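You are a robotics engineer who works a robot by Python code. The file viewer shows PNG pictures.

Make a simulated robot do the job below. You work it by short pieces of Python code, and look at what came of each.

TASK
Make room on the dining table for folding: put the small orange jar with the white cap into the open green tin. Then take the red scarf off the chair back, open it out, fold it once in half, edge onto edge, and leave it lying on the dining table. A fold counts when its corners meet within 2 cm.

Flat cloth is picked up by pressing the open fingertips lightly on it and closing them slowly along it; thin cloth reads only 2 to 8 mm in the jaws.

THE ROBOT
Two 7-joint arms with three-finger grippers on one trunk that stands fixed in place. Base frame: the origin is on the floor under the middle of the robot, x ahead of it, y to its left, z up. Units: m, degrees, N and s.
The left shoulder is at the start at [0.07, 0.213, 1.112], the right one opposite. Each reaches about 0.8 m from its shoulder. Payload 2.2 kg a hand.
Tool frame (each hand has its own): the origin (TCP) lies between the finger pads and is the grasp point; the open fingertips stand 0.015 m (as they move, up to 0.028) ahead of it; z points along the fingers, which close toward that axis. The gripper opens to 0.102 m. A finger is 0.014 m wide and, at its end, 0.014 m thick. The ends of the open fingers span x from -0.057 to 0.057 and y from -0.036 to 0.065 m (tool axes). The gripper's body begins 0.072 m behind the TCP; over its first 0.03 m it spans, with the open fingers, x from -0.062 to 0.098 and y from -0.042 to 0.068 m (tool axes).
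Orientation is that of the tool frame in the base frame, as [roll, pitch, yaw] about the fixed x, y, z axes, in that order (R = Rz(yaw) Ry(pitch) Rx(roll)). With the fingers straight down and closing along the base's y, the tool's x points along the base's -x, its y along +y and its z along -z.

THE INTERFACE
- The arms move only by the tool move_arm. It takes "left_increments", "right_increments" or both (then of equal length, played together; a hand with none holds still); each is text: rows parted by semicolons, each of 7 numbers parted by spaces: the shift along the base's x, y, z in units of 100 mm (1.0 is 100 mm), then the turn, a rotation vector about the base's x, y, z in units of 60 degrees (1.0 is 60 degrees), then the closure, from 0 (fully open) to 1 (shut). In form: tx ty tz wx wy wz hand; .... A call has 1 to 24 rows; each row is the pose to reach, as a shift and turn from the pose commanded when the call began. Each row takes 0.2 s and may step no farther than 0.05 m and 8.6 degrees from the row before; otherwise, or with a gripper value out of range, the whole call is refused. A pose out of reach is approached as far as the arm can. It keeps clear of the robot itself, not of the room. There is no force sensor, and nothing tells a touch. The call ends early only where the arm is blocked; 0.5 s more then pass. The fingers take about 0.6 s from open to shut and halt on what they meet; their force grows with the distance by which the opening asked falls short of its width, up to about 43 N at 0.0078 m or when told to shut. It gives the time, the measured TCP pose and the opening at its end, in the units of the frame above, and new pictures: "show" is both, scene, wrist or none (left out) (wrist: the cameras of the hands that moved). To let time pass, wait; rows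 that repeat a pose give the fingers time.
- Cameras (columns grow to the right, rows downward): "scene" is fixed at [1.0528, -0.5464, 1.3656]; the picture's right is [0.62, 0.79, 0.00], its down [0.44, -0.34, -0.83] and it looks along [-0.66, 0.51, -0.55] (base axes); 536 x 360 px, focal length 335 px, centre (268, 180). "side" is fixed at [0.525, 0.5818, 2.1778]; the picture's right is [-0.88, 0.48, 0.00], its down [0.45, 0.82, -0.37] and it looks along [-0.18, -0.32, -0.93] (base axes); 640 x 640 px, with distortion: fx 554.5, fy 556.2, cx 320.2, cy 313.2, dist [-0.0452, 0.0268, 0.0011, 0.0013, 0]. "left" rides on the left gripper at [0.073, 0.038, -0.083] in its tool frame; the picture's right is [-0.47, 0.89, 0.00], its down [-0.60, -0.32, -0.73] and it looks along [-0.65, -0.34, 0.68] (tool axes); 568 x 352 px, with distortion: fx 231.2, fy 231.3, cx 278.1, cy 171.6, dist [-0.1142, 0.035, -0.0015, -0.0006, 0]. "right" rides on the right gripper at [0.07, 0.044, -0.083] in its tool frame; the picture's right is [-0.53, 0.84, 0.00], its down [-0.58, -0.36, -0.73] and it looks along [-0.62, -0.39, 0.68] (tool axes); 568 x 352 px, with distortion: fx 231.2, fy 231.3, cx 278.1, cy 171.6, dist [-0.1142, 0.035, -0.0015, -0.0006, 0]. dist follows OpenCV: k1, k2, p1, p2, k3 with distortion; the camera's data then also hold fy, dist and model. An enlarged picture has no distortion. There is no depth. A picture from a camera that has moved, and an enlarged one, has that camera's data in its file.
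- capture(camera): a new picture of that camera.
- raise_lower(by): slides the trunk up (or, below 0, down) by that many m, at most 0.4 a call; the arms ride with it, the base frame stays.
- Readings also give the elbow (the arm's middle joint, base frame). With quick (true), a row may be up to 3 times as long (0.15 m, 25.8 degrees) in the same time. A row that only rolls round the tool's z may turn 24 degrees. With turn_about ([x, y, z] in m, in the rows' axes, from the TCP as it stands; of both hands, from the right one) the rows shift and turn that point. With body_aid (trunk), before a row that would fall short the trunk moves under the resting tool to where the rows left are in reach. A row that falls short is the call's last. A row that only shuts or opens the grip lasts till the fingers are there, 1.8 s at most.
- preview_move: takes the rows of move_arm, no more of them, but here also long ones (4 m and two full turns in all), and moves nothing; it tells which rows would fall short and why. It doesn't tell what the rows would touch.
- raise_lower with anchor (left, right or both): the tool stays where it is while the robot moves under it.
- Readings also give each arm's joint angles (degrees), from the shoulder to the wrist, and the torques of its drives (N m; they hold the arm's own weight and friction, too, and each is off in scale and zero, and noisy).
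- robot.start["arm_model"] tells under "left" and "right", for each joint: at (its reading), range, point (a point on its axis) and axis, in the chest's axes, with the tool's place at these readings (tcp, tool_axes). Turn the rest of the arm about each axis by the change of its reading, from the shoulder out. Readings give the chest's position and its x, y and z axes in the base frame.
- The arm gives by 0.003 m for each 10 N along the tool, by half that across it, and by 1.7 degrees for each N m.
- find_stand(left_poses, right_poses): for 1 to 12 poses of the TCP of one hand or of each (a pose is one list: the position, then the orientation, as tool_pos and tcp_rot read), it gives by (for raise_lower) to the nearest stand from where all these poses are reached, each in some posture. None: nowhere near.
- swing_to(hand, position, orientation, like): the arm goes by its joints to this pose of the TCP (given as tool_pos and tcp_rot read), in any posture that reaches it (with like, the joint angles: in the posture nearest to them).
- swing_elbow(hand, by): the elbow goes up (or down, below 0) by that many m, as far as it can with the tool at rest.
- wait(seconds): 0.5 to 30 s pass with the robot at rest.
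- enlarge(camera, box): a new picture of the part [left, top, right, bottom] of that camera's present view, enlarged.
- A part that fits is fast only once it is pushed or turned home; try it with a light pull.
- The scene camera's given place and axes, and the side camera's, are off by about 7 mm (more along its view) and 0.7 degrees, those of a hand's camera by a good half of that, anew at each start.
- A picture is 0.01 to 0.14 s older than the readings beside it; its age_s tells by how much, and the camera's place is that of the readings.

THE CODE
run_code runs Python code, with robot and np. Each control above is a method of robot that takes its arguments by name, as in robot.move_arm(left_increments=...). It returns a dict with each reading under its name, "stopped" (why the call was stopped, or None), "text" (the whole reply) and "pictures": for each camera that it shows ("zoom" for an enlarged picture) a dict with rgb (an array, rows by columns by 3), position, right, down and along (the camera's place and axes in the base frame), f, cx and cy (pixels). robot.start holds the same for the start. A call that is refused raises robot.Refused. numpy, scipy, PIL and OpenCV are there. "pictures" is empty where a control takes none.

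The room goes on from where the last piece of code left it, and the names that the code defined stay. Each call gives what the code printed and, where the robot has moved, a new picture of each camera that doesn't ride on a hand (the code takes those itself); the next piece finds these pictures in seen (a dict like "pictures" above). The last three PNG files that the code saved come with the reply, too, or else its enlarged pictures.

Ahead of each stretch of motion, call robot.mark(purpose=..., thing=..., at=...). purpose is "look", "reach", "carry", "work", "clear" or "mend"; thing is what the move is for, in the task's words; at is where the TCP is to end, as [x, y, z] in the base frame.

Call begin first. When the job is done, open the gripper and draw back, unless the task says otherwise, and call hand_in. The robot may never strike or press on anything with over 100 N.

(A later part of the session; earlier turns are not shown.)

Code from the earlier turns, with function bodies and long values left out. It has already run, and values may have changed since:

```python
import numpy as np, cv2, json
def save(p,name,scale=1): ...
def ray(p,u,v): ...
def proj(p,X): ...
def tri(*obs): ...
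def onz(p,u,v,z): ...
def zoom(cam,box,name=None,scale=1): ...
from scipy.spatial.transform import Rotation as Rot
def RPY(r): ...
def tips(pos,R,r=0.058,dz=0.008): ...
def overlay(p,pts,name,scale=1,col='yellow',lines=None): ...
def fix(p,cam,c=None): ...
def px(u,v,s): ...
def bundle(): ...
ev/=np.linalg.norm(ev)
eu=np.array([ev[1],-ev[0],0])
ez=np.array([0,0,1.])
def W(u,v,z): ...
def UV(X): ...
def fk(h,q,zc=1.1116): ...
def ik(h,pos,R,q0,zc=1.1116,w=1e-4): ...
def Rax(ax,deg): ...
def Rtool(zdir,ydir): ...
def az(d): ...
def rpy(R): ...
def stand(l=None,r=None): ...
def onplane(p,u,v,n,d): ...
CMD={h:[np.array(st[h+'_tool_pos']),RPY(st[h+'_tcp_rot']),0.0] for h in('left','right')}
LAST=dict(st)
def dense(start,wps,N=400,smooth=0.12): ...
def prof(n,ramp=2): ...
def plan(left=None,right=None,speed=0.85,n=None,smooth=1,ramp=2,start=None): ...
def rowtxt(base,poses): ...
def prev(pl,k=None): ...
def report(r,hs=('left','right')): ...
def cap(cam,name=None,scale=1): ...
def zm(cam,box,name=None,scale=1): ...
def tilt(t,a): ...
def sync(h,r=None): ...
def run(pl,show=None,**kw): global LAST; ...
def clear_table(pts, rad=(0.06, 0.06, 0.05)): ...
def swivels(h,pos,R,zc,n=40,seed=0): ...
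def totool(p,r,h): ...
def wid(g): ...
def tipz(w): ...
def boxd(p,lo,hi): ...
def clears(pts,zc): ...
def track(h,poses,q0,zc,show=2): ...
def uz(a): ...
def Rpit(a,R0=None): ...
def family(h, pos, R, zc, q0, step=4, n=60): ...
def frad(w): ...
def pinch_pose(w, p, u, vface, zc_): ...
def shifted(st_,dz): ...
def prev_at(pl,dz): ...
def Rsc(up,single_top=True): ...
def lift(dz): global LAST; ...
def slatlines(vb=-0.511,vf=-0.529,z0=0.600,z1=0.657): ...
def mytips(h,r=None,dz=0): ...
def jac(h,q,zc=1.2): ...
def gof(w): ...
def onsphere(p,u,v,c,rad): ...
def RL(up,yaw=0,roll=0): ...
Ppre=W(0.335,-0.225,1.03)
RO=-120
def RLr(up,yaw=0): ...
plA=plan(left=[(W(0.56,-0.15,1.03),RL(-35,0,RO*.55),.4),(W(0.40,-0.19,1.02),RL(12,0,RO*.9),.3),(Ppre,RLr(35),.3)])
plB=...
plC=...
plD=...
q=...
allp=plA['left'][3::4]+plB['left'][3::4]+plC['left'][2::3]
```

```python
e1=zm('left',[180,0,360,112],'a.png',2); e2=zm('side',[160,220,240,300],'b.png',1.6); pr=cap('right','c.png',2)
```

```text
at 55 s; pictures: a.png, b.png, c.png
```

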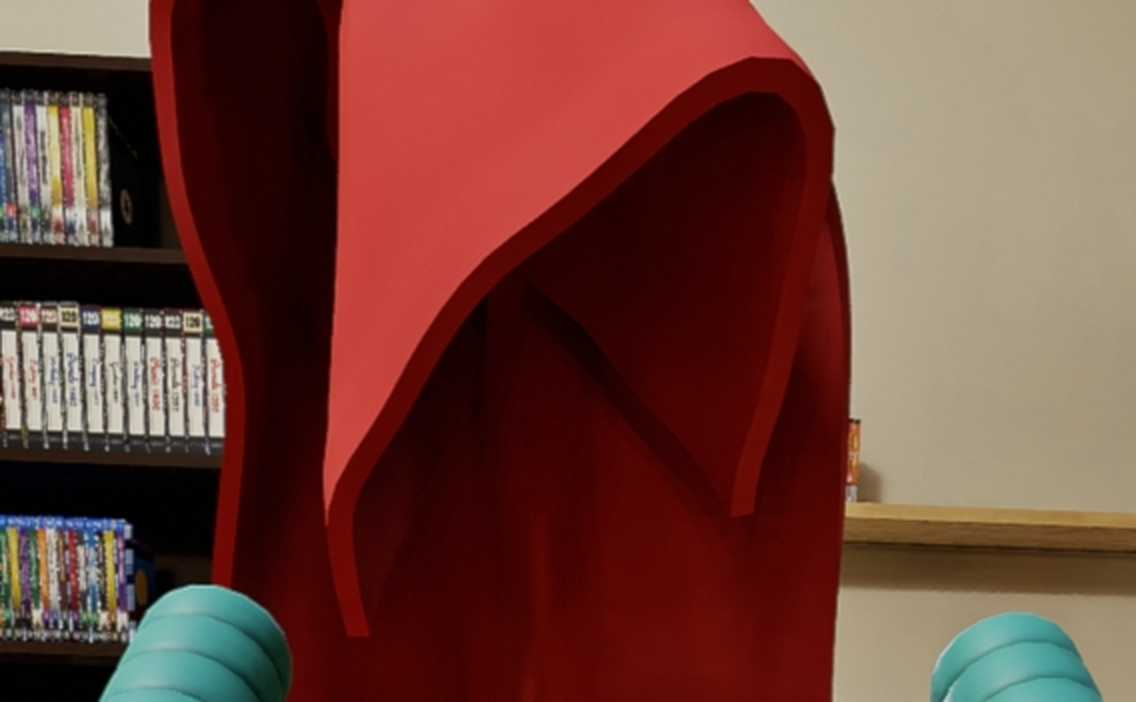

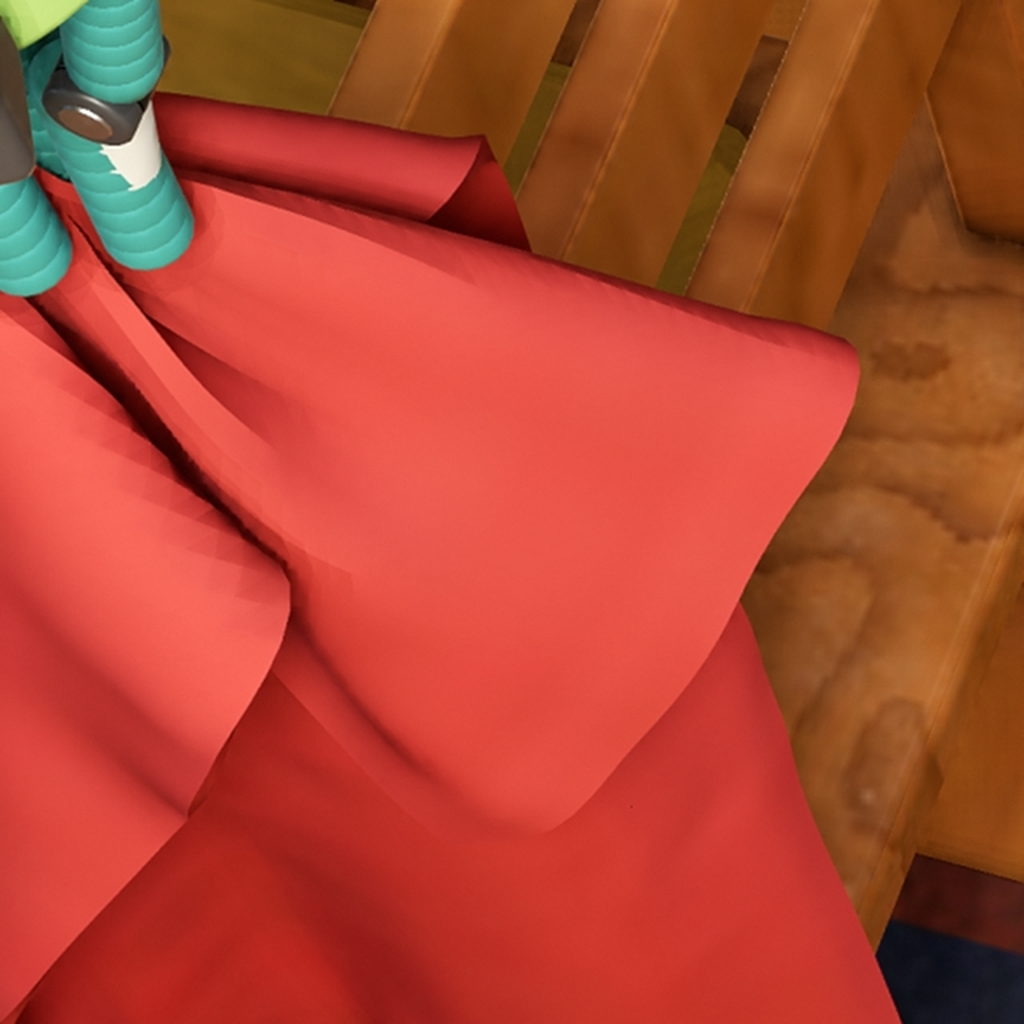

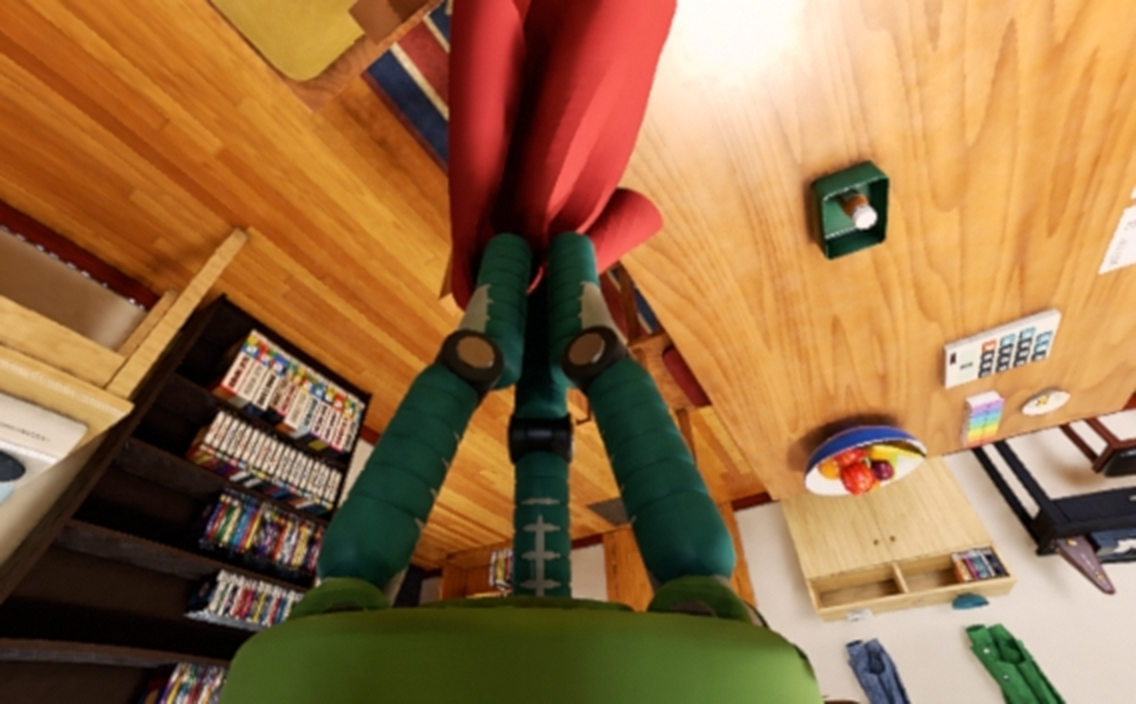

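```python
def polypts(P,n=200):
    P=np.array(P,float); s=np.r_[0,np.cumsum(np.linalg.norm(np.diff(P,axis=0),axis=1))]; t=np.linspace(0,s[-1],n)
    return np.stack([np.interp(t,s,P[:,i]) for i in range(P.shape[1])],1)
side_edge=polypts([(448,836),(500,833),(545,831),(575,810),(620,765),(690,680),(740,600),(775,540),(820,472),(850,415),(859,378),(855,350)])
left_edge=[(343,636),(328,560),(330,510),(352,455),(395,385),(430,320),(480,262),(530,225),(600,165),(680,95),(720,70),(755,58),(790,58),(820,88),(833,135)]
cp=np.array(LAST['right_tool_pos'])-ez*.02
E=[]
for uv in left_edge:
    c=[tri((e1,*px(*uv,2)),(e2,*px(*s_,1.6))) for s_ in side_edge]; i=int(np.argmin([x[1][0] for x in c]))
    E.append(c[i][0]); print(uv,UV(c[i][0]),c[i][1][0],side_edge[i].round(0),'dist to pinch',np.linalg.norm(c[i][0]-cp).round(3))
E=np.array(E); print('arc',np.r_[0,np.cumsum(np.linalg.norm(np.diff(E,axis=0),axis=1))].round(3))
for uv,rad in(((828,200),.165),((790,370),.172),((755,515),.185)): print(uv,onsphere(e1,*px(*uv,2),cp,rad))
```

```text
(343, 636) [ 0.383  -0.3676  1.0785] 0.0 [458. 835.] dist to pinch 0.176
(328, 560) [ 0.3823 -0.3503  1.0896] 0.0 [541. 831.] dist to pinch 0.169
(330, 510) [ 0.381  -0.3446  1.0968] 0.0001 [567. 816.] dist to pinch 0.163
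(352, 455) [ 0.376  -0.3381  1.1043] 0.0 [604. 781.] dist to pinch 0.158
(395, 385) [ 0.3679 -0.3308  1.1133] 0.0 [652. 726.] dist to pinch 0.152
(430, 320) [ 0.3619 -0.3253  1.1212] 0.0001 [687. 684.] dist to pinch 0.148
(480, 262) [ 0.354 -0.321  1.128] 0.0001 [720. 632.] dist to pinch 0.144
(530, 225) [ 0.3465 -0.318   1.1322] 0.0001 [749. 585.] dist to pinch 0.143
(600, 165) [ 0.3368 -0.3139  1.1387] 0.0001 [786. 523.] dist to pinch 0.141
(680, 95) [ 0.3262 -0.3091  1.1458] 0.0001 [828. 457.] dist to pinch 0.141
(720, 70) [ 0.3208 -0.3076  1.1484] 0.0 [846. 423.] dist to pinch 0.142
(755, 58) [ 0.3161 -0.3074  1.15  ] 0.0001 [855. 394.] dist to pinch 0.142
(790, 58) [ 0.3114 -0.3085  1.1506] 0.0001 [857. 367.] dist to pinch 0.143
(820, 88) [ 0.3071 -0.3108  1.1481] 0.0004 [855. 350.] dist to pinch 0.145
(833, 135) [ 0.3047 -0.3125  1.1431] 0.0005 [855. 350.] dist to pinch 0.148
arc [0.    0.021 0.03  0.041 0.055 0.066 0.078 0.087 0.099 0.113 0.119 0.124
 0.129 0.134 0.14 ]
(828, 200) [[0.306, -0.299, 1.13], [0.271, -0.529, 1.22]]
(790, 370) [[0.309, -0.31, 1.112], [0.28, -0.524, 1.172]]
(755, 515) [[0.312, -0.314, 1.093], [0.289, -0.515, 1.13]]
at 55 s; pictures: none, as the robot has not moved
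```

```python
arc=np.r_[0,np.cumsum(np.linalg.norm(np.diff(E,axis=0),axis=1))]
M=np.array([np.interp(0.096,arc,E[:,i]) for i in range(3)]); tE=E[9]-E[6]; tE/=np.linalg.norm(tE)
sE=cp-M; sE-=tE*(sE@tE); sE/=np.linalg.norm(sE); nE=np.cross(tE,sE); print(UV(M),UV(tE),UV(sE),UV(nE))
M=M-nE*0.002
sync('left')
Rg=Rtool(sE,-nE)@Rax(ez,RO)
Pg=M+sE*(0.022-0.026)
print('turn',np.degrees(Rot.from_matrix(Rg@CMD['left'][1].T).magnitude()))
pl=plan(left=[(Pg-sE*.055+nE*.005,Rg,.52),(Pg+nE*.005,Rg,.52)],speed=.6)
t=prev(pl); print(len(pl['left']),t); q=track('left',pl['left'],LAST['left_joint angles'],1.32,show=3)
```

```text
[ 0.3393 -0.3149  1.137 ] [-0.7928  0.3398  0.506 ] [ 0.2323 -0.5991  0.7663] [0.5635 0.725  0.396 ]
turn 43.01881887497228
13 every row is in reach
1 [ 0.333 -0.227  1.032] [   3.   33.  -55.   87.   27.   63. -151.] e 0.0 elb [0.326 0.183 1.057] {'chair': 0.397, 'table': 0.102, 'chest': 0.113}
4 [ 0.329 -0.236  1.04 ] [   5.   29.  -56.   83.   29.   68. -142.] e 0.0 elb [0.318 0.161 1.047] {'chair': 0.374, 'table': 0.096, 'chest': 0.101}
7 [ 0.327 -0.253  1.061] [   8.   24.  -57.   82.   33.   71. -134.] e 0.0 elb [0.309 0.136 1.039] {'chair': 0.34, 'table': 0.109, 'chest': 0.088}
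10 [ 0.327 -0.277  1.093] [  10.   19.  -58.   84.   38.   71. -127.] e 0.0 elb [0.3   0.109 1.034] {'chair': 0.302, 'table': 0.138, 'chest': 0.074}
13 [ 0.34  -0.31   1.135] [  14.   17.  -55.   88.   41.   63. -129.] e 0.0 elb [0.309 0.089 1.038] {'chair': 0.276, 'table': 0.174, 'chest': 0.07}
at 55 s; pictures: scene, side
```

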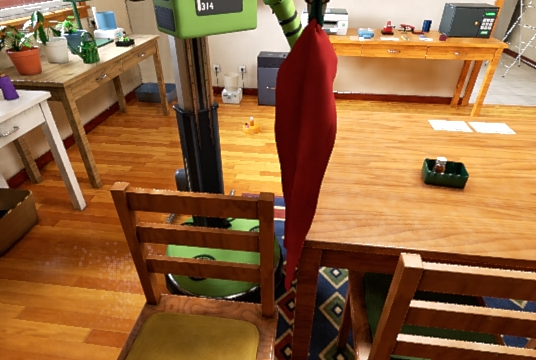

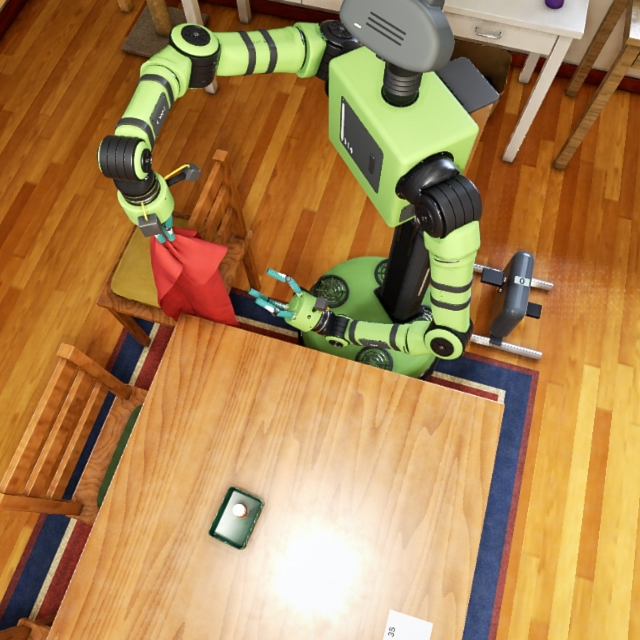

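```python
robot.mark(purpose='reach',thing='free end of the red scarf',at=list(map(float,Pg)))
r=run(pl); pl_=cap('left','a.png',2); e2=zm('side',[160,220,260,320],'b.png',1.6)
```

```text
left uvz [ 0.3426 -0.3068  1.1353] err mm [-0.7  4.3  0.2] deg 0.2 w 0.0464 q [13.6, 17.9, -55.3, 87.5, 40.5, 63.5, -128.2] elbow [0.3094 0.0944 1.0406] tq [8.27, -1.19, 2.98, 5.28, -0.41, 0.87, 0.03]
t 57.9 chest [0.0013, 0.0016, 1.3222] stopped None
at 58 s; pictures: scene, side, a.png, b.png
```

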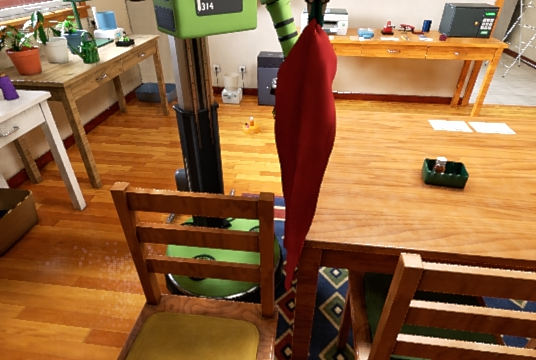

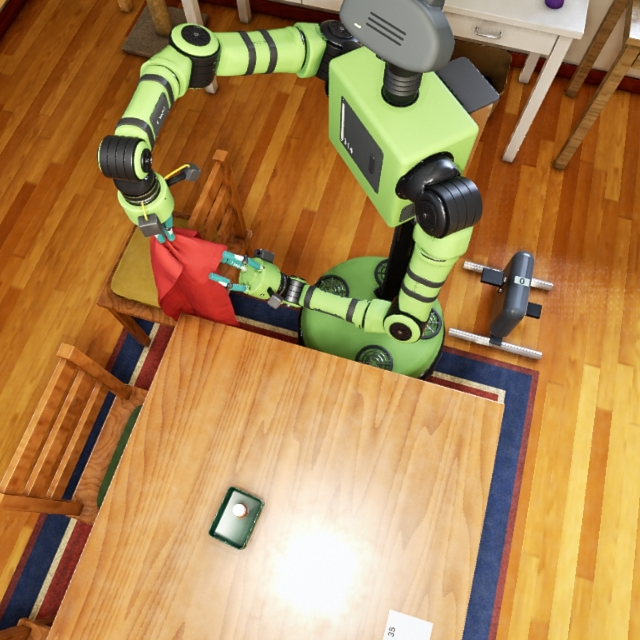

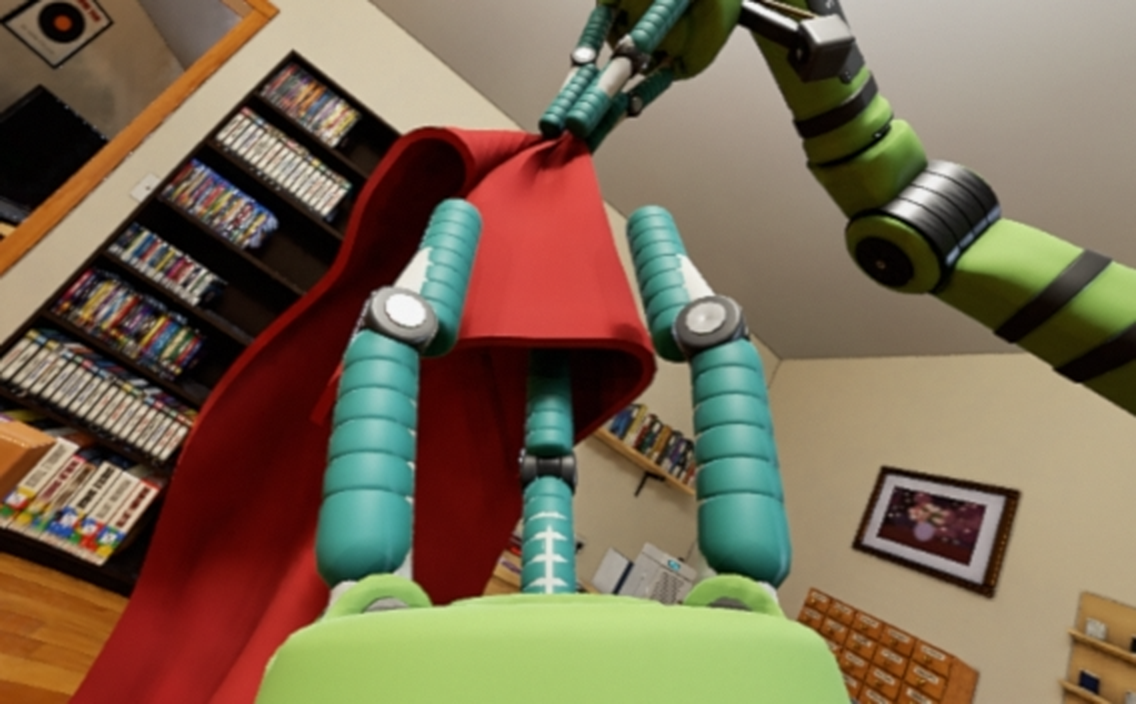

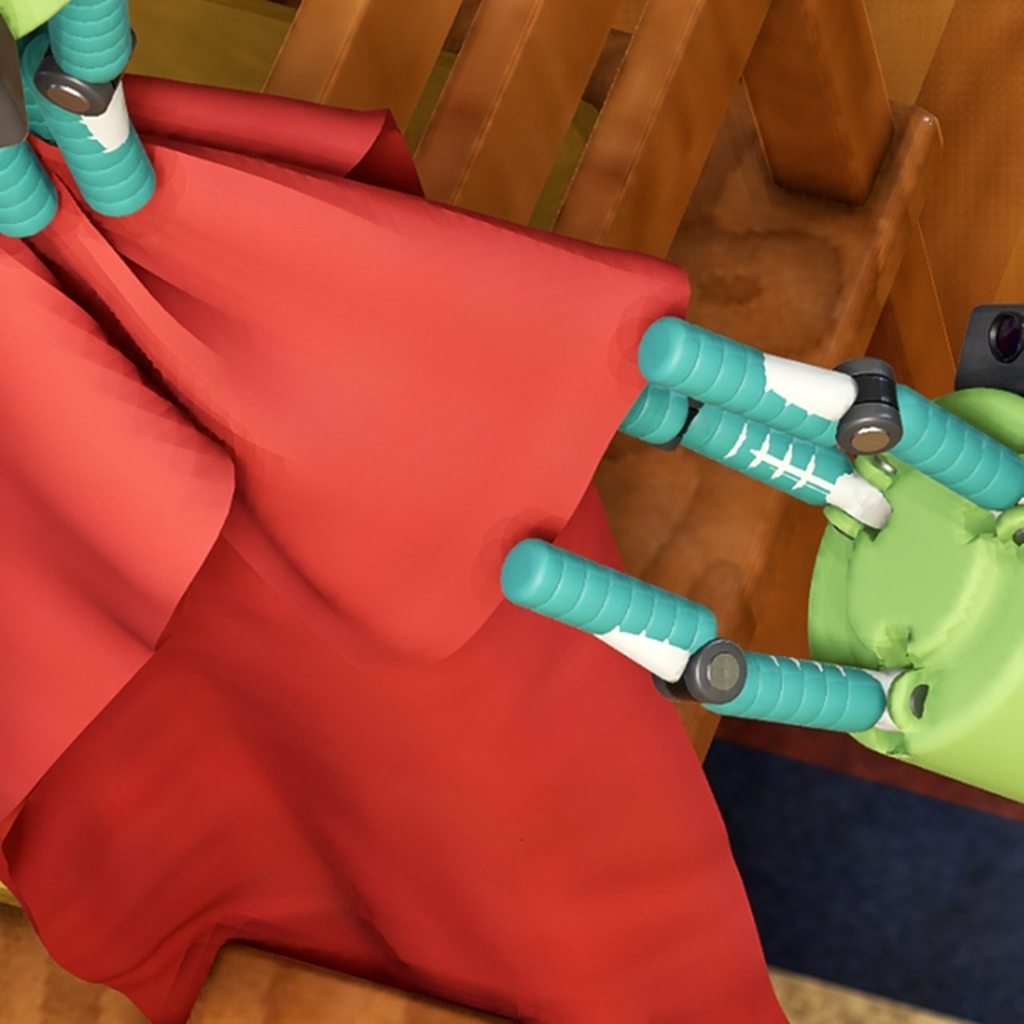

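```python
Pc=Pg-nE*.002+sE*.002
robot.mark(purpose='reach',thing='free end of the red scarf',at=list(map(float,Pc)))
r=run({'left':[(Pg+nE*.003,Rg,.66),(Pg,Rg,.80),(Pc,Rg,.92),(Pc,Rg,1.0)]}); pl_=cap('left','a.png',2); e2=zm('side',[160,220,260,320],'b.png',1.6)
```

```text
left uvz [ 0.3385 -0.3133  1.1357] err mm [-1.   3.7  1.8] deg 0.2 w 0.0023 q [14.0, 16.4, -55.5, 85.9, 40.0, 63.6, -128.2] elbow [0.3045 0.0835 1.0418] tq [9.36, -1.78, 2.83, 4.93, -0.46, 0.94, 0.09]
t 59.8 chest [0.0012, 0.0017, 1.3222] stopped None
at 60 s; pictures: scene, side, a.png, b.png
```

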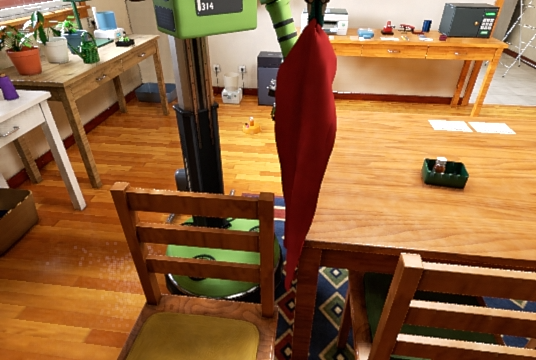

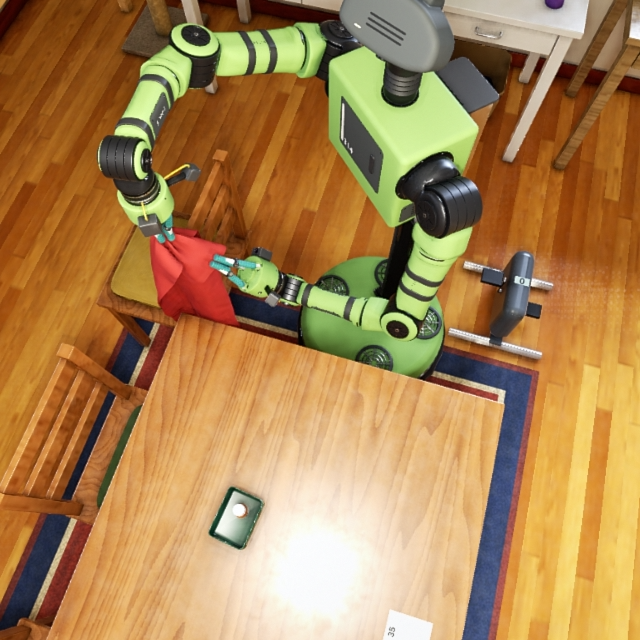

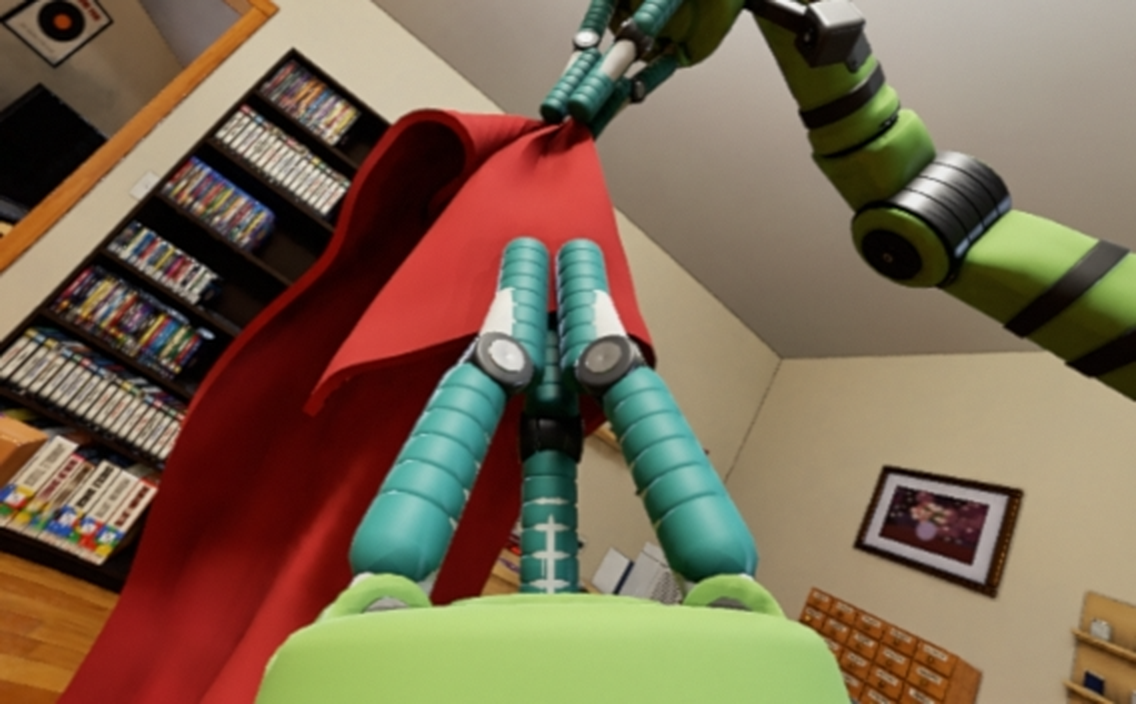

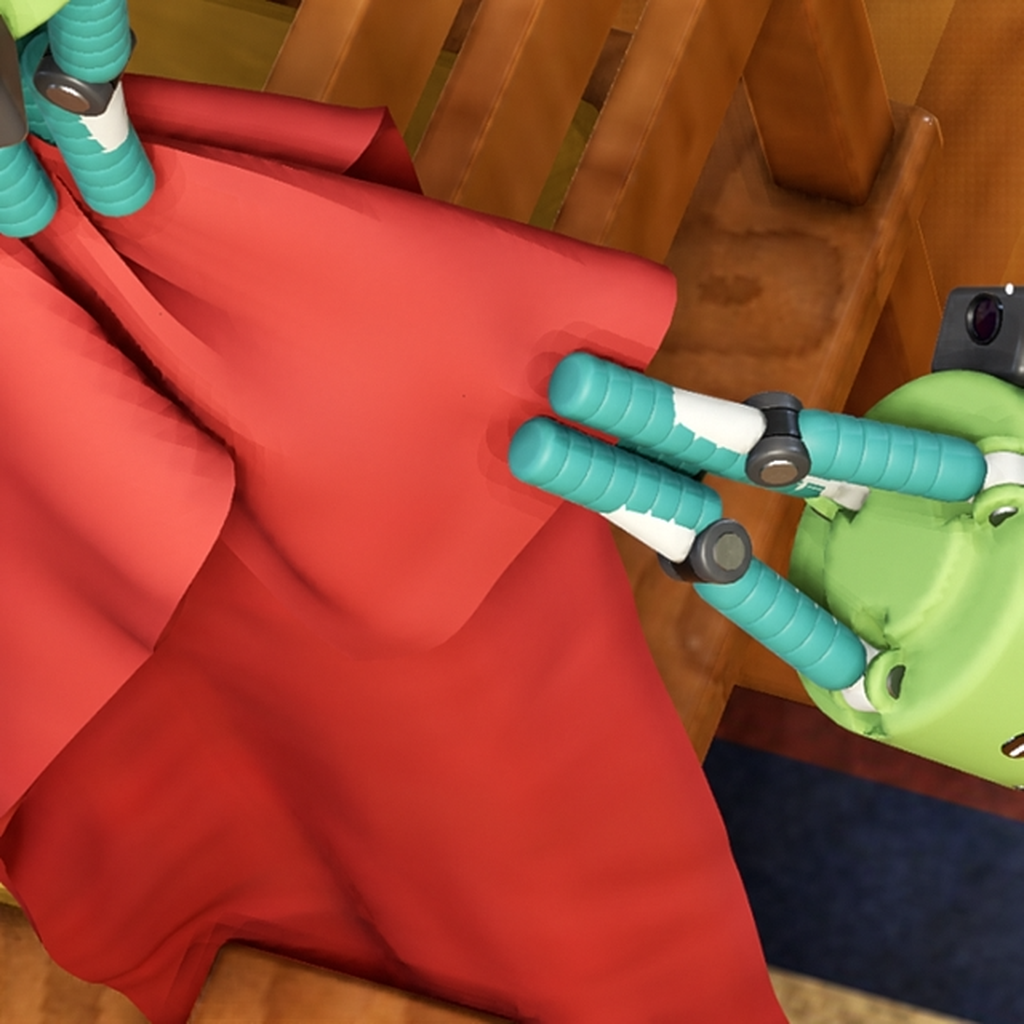

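```python
CMD['left'][0]=CMD['left'][0]+np.array([-.0008,.003,.001])
P2=W(0.366,-0.263,1.225)
pl=plan(left=[(W(0.353,-0.283,1.175),Rot.from_matrix(Rg).__class__.from_matrix([Rg,RLr(18)]).mean().as_matrix(),1),(P2,RLr(18),1)],speed=.75)
t=prev(pl); print(len(pl['left']),t)
if 'every row' in t:
    robot.mark(purpose='carry',thing='red scarf, free end in the left hand',at=list(map(float,P2)))
    r=run(pl); pl_=cap('left','a.png',2); e2=zm('side',[140,200,270,330],'b.png',1.6)
```

```text
11 every row is in reach
left uvz [ 0.3677 -0.2627  1.2248] err mm [ 1.   1.4 -0.2] deg 0.2 w 0.0023 q [1.0, 38.7, -23.9, 133.1, 44.2, -3.2, -155.6] elbow [0.3492 0.2056 1.0819] tq [6.46, 2.22, 4.67, 5.07, 0.01, 1.45, 0.11]
t 62.9 chest [-0.0003, 0.0003, 1.3214] stopped None
at 63 s; pictures: scene, side, a.png, b.png
```

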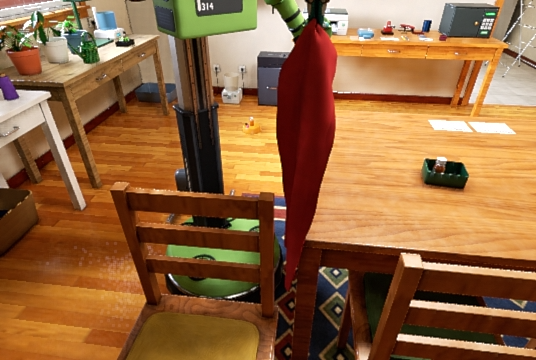

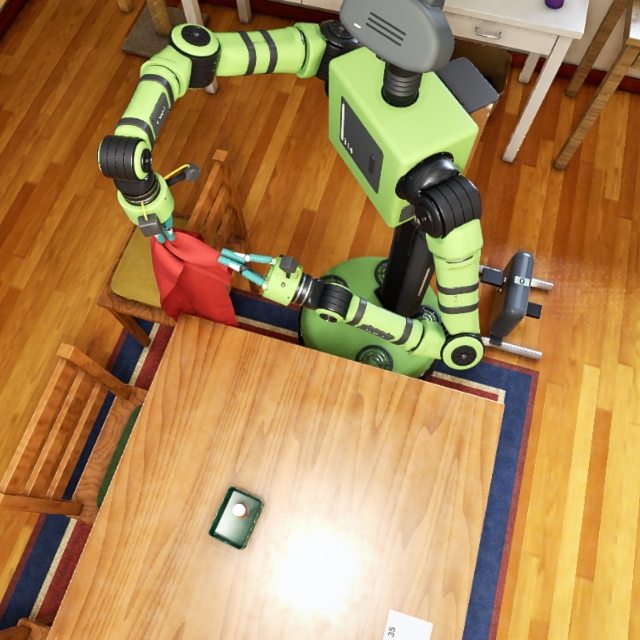

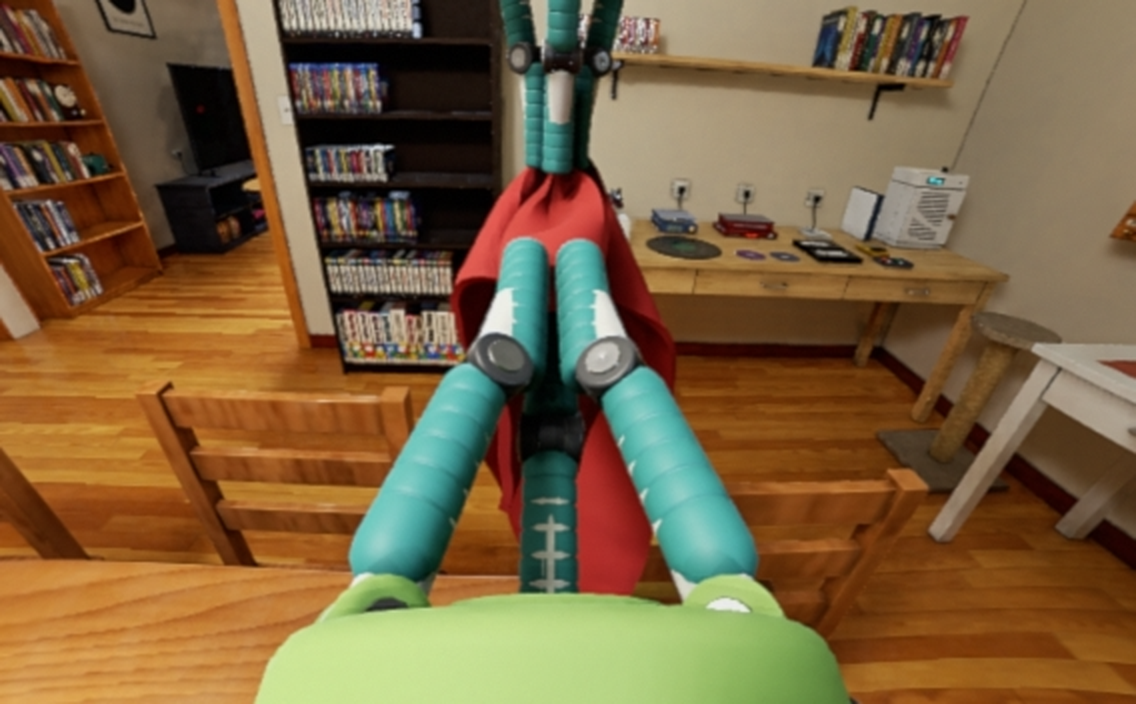

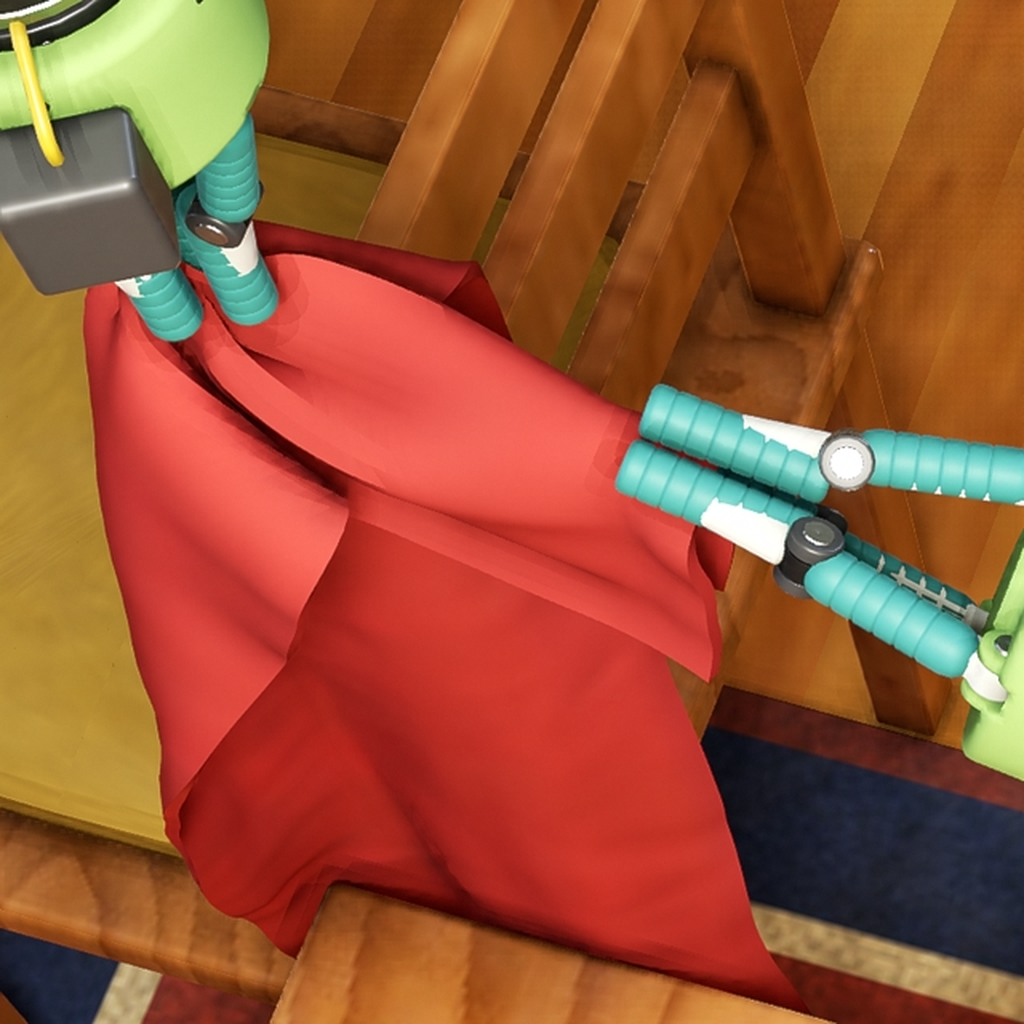

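```python
Rr=CMD['right'][1].copy(); Pr=CMD['right'][0].copy()
Prest=W(0.03,-0.50,1.30); Rrest=Rax(ez,-20)@Rr
Ptop=W(0.485,-0.455,1.675)
rel=[(Pr,Rr,.75),(Pr,Rr,.5),(Pr+ez*.005,Rr,.4)]
pr_=plan(right=[(Pr+ez*.035-eu*.07-ev*.02,Rr,.4),(Prest,Rrest,.3)],start={'right':rel[-1]})['right']
pl_l=plan(left=[(W(0.41,-0.275,1.36),RLr(12),1),(W(0.46,-0.37,1.56),RLr(5),1),(Ptop,RLr(0),1)],speed=.7,ramp=3)['left']
R_=rel+pr_; L_=[tuple(CMD['left'])]*5+pl_l
R_=R_+[R_[-1]]*(len(L_)-len(R_))
plB={'left':L_,'right':R_}; print(len(L_),len(pr_),prev(plB))
q=track('left',L_,LAST['left_joint angles'],1.32,show=4)
q=track('right',R_[:len(rel+pr_)],LAST['right_joint angles'],1.32,show=4)
```

```text
23 11 every row is in reach
1 [ 0.366 -0.263  1.225] [   1.   38.  -23.  134.   44.   -4. -156.] e 0.0 elb [0.346 0.207 1.076] {'chair': 0.465, 'table': 0.259, 'chest': 0.123}
5 [ 0.366 -0.263  1.225] [   1.   38.  -23.  134.   44.   -4. -156.] e 0.0 elb [0.346 0.207 1.076] {'chair': 0.465, 'table': 0.259, 'chest': 0.123}
9 [ 0.394 -0.265  1.306] [  13.   37.  -13.  138.   47.  -26. -145.] e 0.0 elb [0.383 0.167 1.087] {'chair': 0.523, 'table': 0.27, 'chest': 0.128}
13 [ 0.429 -0.302  1.434] [  48.   34.  -16.  127.   54.  -49. -134.] e 0.0 elb [0.462 0.069 1.172] {'chair': 0.583, 'table': 0.354, 'chest': 0.126}
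17 [ 0.458 -0.365  1.552] [  78.   24.  -24.   99.   61.  -58. -139.] e 0.0 elb [ 0.477 -0.017  1.289] {'chair': 0.585, 'table': 0.472, 'chest': 0.115}
21 [ 0.481 -0.438  1.656] [ 105.    8.  -27.   53.   67.  -59. -158.] e 0.0 elb [ 0.423 -0.076  1.423] {'chair': 0.624, 'table': 0.533, 'chest': 0.08}
23 [ 0.485 -0.455  1.675] [ 113.    3.  -26.   35.   70.  -57. -167.] e 0.0 elb [ 0.392 -0.083  1.464] {'chair': 0.645, 'table': 0.533, 'chest': 0.062}
1 [ 0.364 -0.397  1.272] [ 111.    8.  -93.   60.  -71.  100. -172.] e 0.0 elb [ 0.09  -0.41   1.427] {'chair': 0.457, 'table': 0.654, 'chest': 0.072}
5 [ 0.33  -0.406  1.296] [ 113.   14.  -91.   67.  -71.  103. -170.] e 0.0 elb [ 0.061 -0.428  1.437] {'chair': 0.457, 'table': 0.669, 'chest': 0.084}
9 [ 0.18  -0.452  1.306] [ 118.   44.  -90.   97.  -67.  106. -159.] e 0.0 elb [-0.083 -0.482  1.431] {'chair': 0.446, 'table': 0.673, 'chest': 0.14}
13 [ 0.042 -0.496  1.301] [ 124.   68.  -93.  109.  -67.  113. -160.] e 0.0 elb [-0.21  -0.472  1.396] {'chair': 0.435, 'table': 0.673, 'chest': 0.18}
14 [ 0.03 -0.5   1.3 ] [ 127.   70.  -96.  110.  -67.  113. -161.] e 0.0 elb [-0.221 -0.468  1.395] {'chair': 0.435, 'table': 0.673, 'chest': 0.183}
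at 63 s; pictures: scene, side
```

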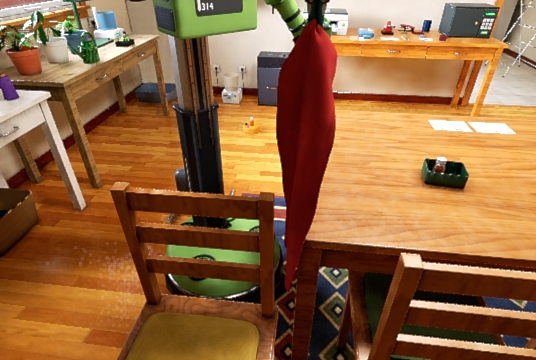

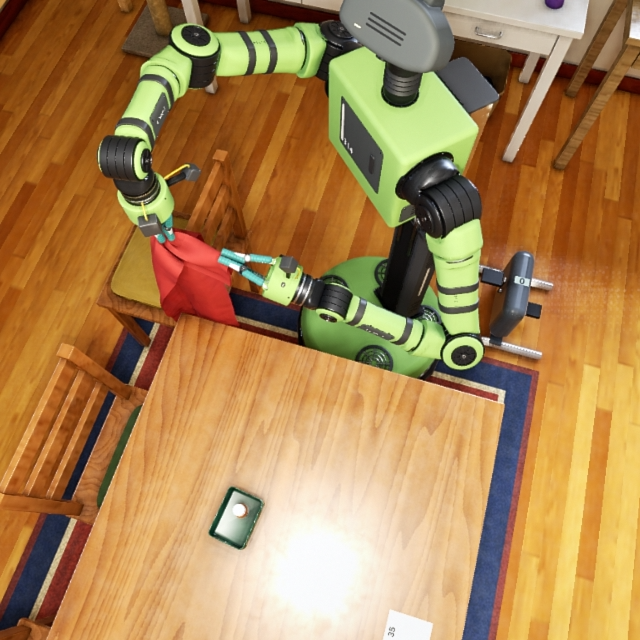

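```python
robot.mark(purpose='clear',thing='red scarf, right hand lets go',at=list(map(float,Prest)))
r=run({'right':rel[:2]+[(Pr+ez*.008,Rr,.4),(Pr+ez*.022-eu*.008,Rr,.4),(Pr+ez*.03-eu*.02-ev*.005,Rr,.4)]})
report(r,['left']); pl_=cap('left','a.png',2); e2=zm('side',[140,200,290,350],'b.png',1.6)
```

```text
right uvz [ 0.3432 -0.4019  1.3031] err mm [-0.4 -0.   1.5] deg 0.3 w 0.0594 q [114.0, 11.1, -91.6, 62.7, -70.0, 103.1, -171.3] elbow [ 0.0728 -0.4156  1.4405] tq [14.65, -0.63, 5.33, -2.15, -0.33, -0.28, -0.31]
t 65.0 chest [-0.0004, -0.0001, 1.3213] stopped None
left uvz [ 0.3673 -0.2629  1.2247] err mm [ 0.9  0.9 -0.3] deg 0.2 w 0.0023 q [1.0, 38.7, -23.9, 133.2, 44.2, -3.2, -155.6] elbow [0.3492 0.2056 1.0819] tq [6.81, 2.34, 4.21, 5.06, -0.17, 1.68, 0.03]
t 65.0 chest [-0.0004, -0.0001, 1.3213] stopped None
at 66 s; pictures: scene, side, a.png, b.png
```

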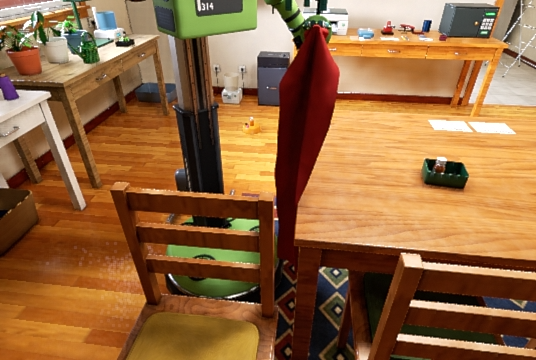

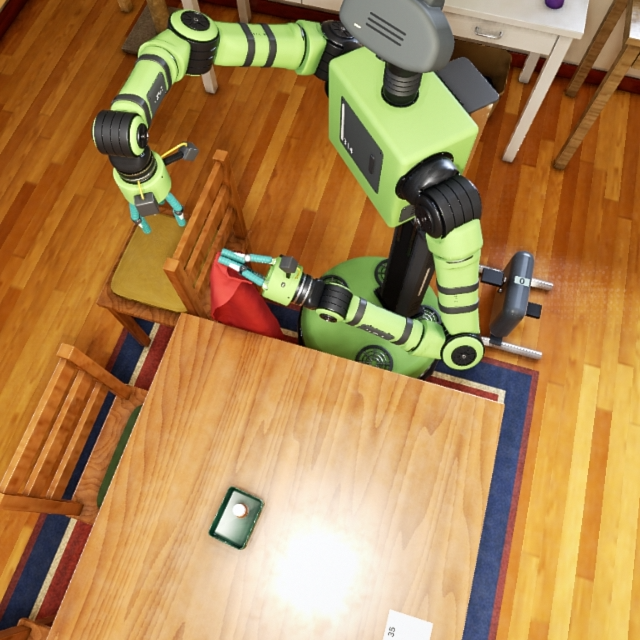

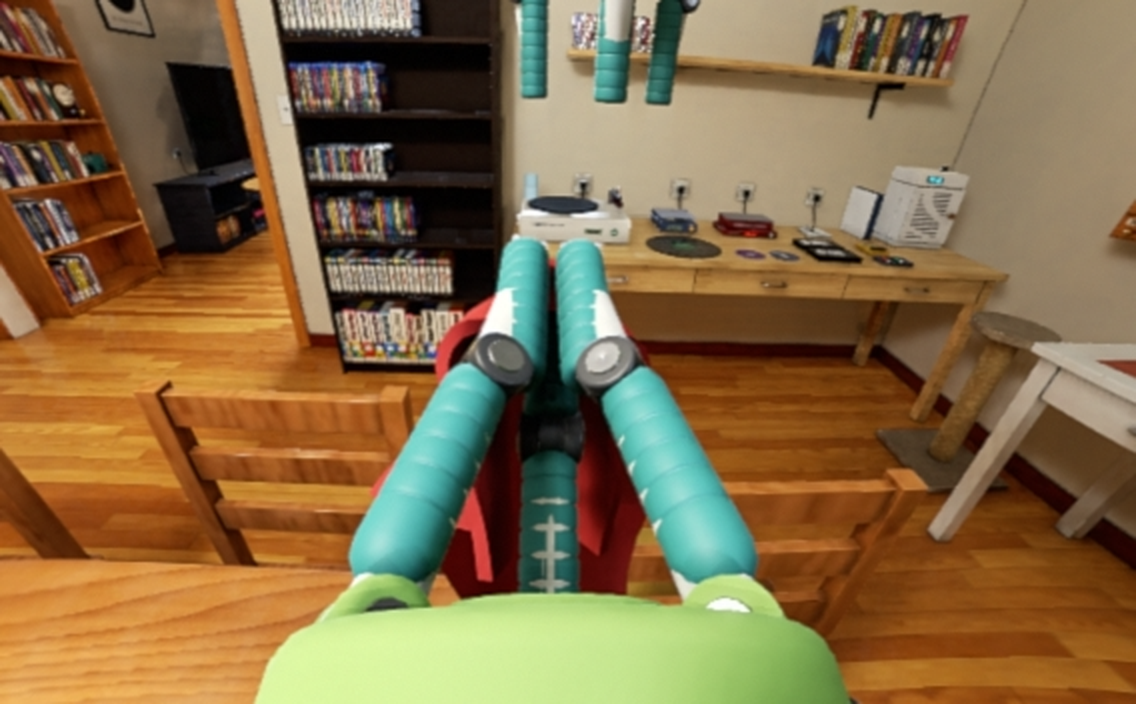

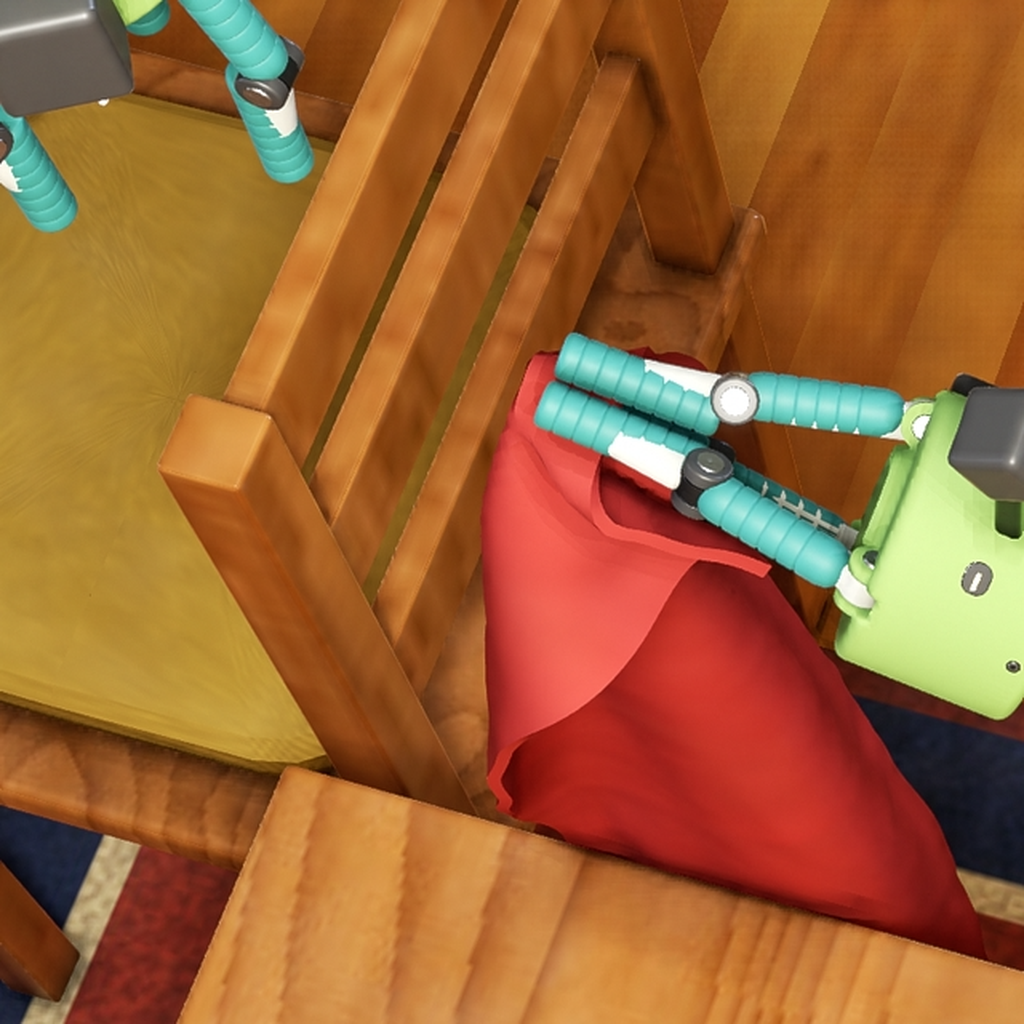

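```python
pr_=plan(right=[(Prest,Rrest,.3)])['right']
pl_l=plan(left=[(W(0.41,-0.275,1.36),RLr(12),1),(W(0.46,-0.37,1.56),RLr(5),1),(Ptop,RLr(0),1)],speed=.62,ramp=4)['left']
L_=[tuple(CMD['left'])]*1+pl_l; R_=pr_+[pr_[-1]]*(len(L_)-len(pr_))
plB={'left':L_,'right':R_}; t=prev(plB); print(len(L_),t)
if 'every row' in t:
    robot.mark(purpose='carry',thing='red scarf, lifted open above the dining table',at=list(map(float,Ptop)))
    r=run(plB); pl_=cap('left','a.png',2); pr=cap('right','b.png',2); e2=zm('side',[40,170,320,450],'c.png',1.6)
```

```text
22 every row is in reach
left uvz [ 0.4846 -0.4562  1.6747] err mm [ 0.6 -1.1 -0.3] deg 0.1 w 0.0023 q [113.5, 4.7, -30.7, 36.2, 74.0, -55.9, -166.1] elbow [ 0.3961 -0.0772  1.4648] tq [17.51, 0.41, 3.13, 2.68, 0.36, 1.82, 0.05]
right uvz [ 0.0325 -0.4975  1.3001] err mm [0.  3.5 0.1] deg 0.4 w 0.0691 q [121.8, 70.5, -89.5, 110.4, -68.0, 114.1, -159.9] elbow [-0.2173 -0.4701  1.3864] tq [7.58, -5.18, 5.75, -1.81, -0.4, -0.38, -0.31]
t 73.8 chest [-0.0004, 0.0002, 1.3215] stopped None
at 75 s; pictures: scene, side, a.png, b.png, c.png
```

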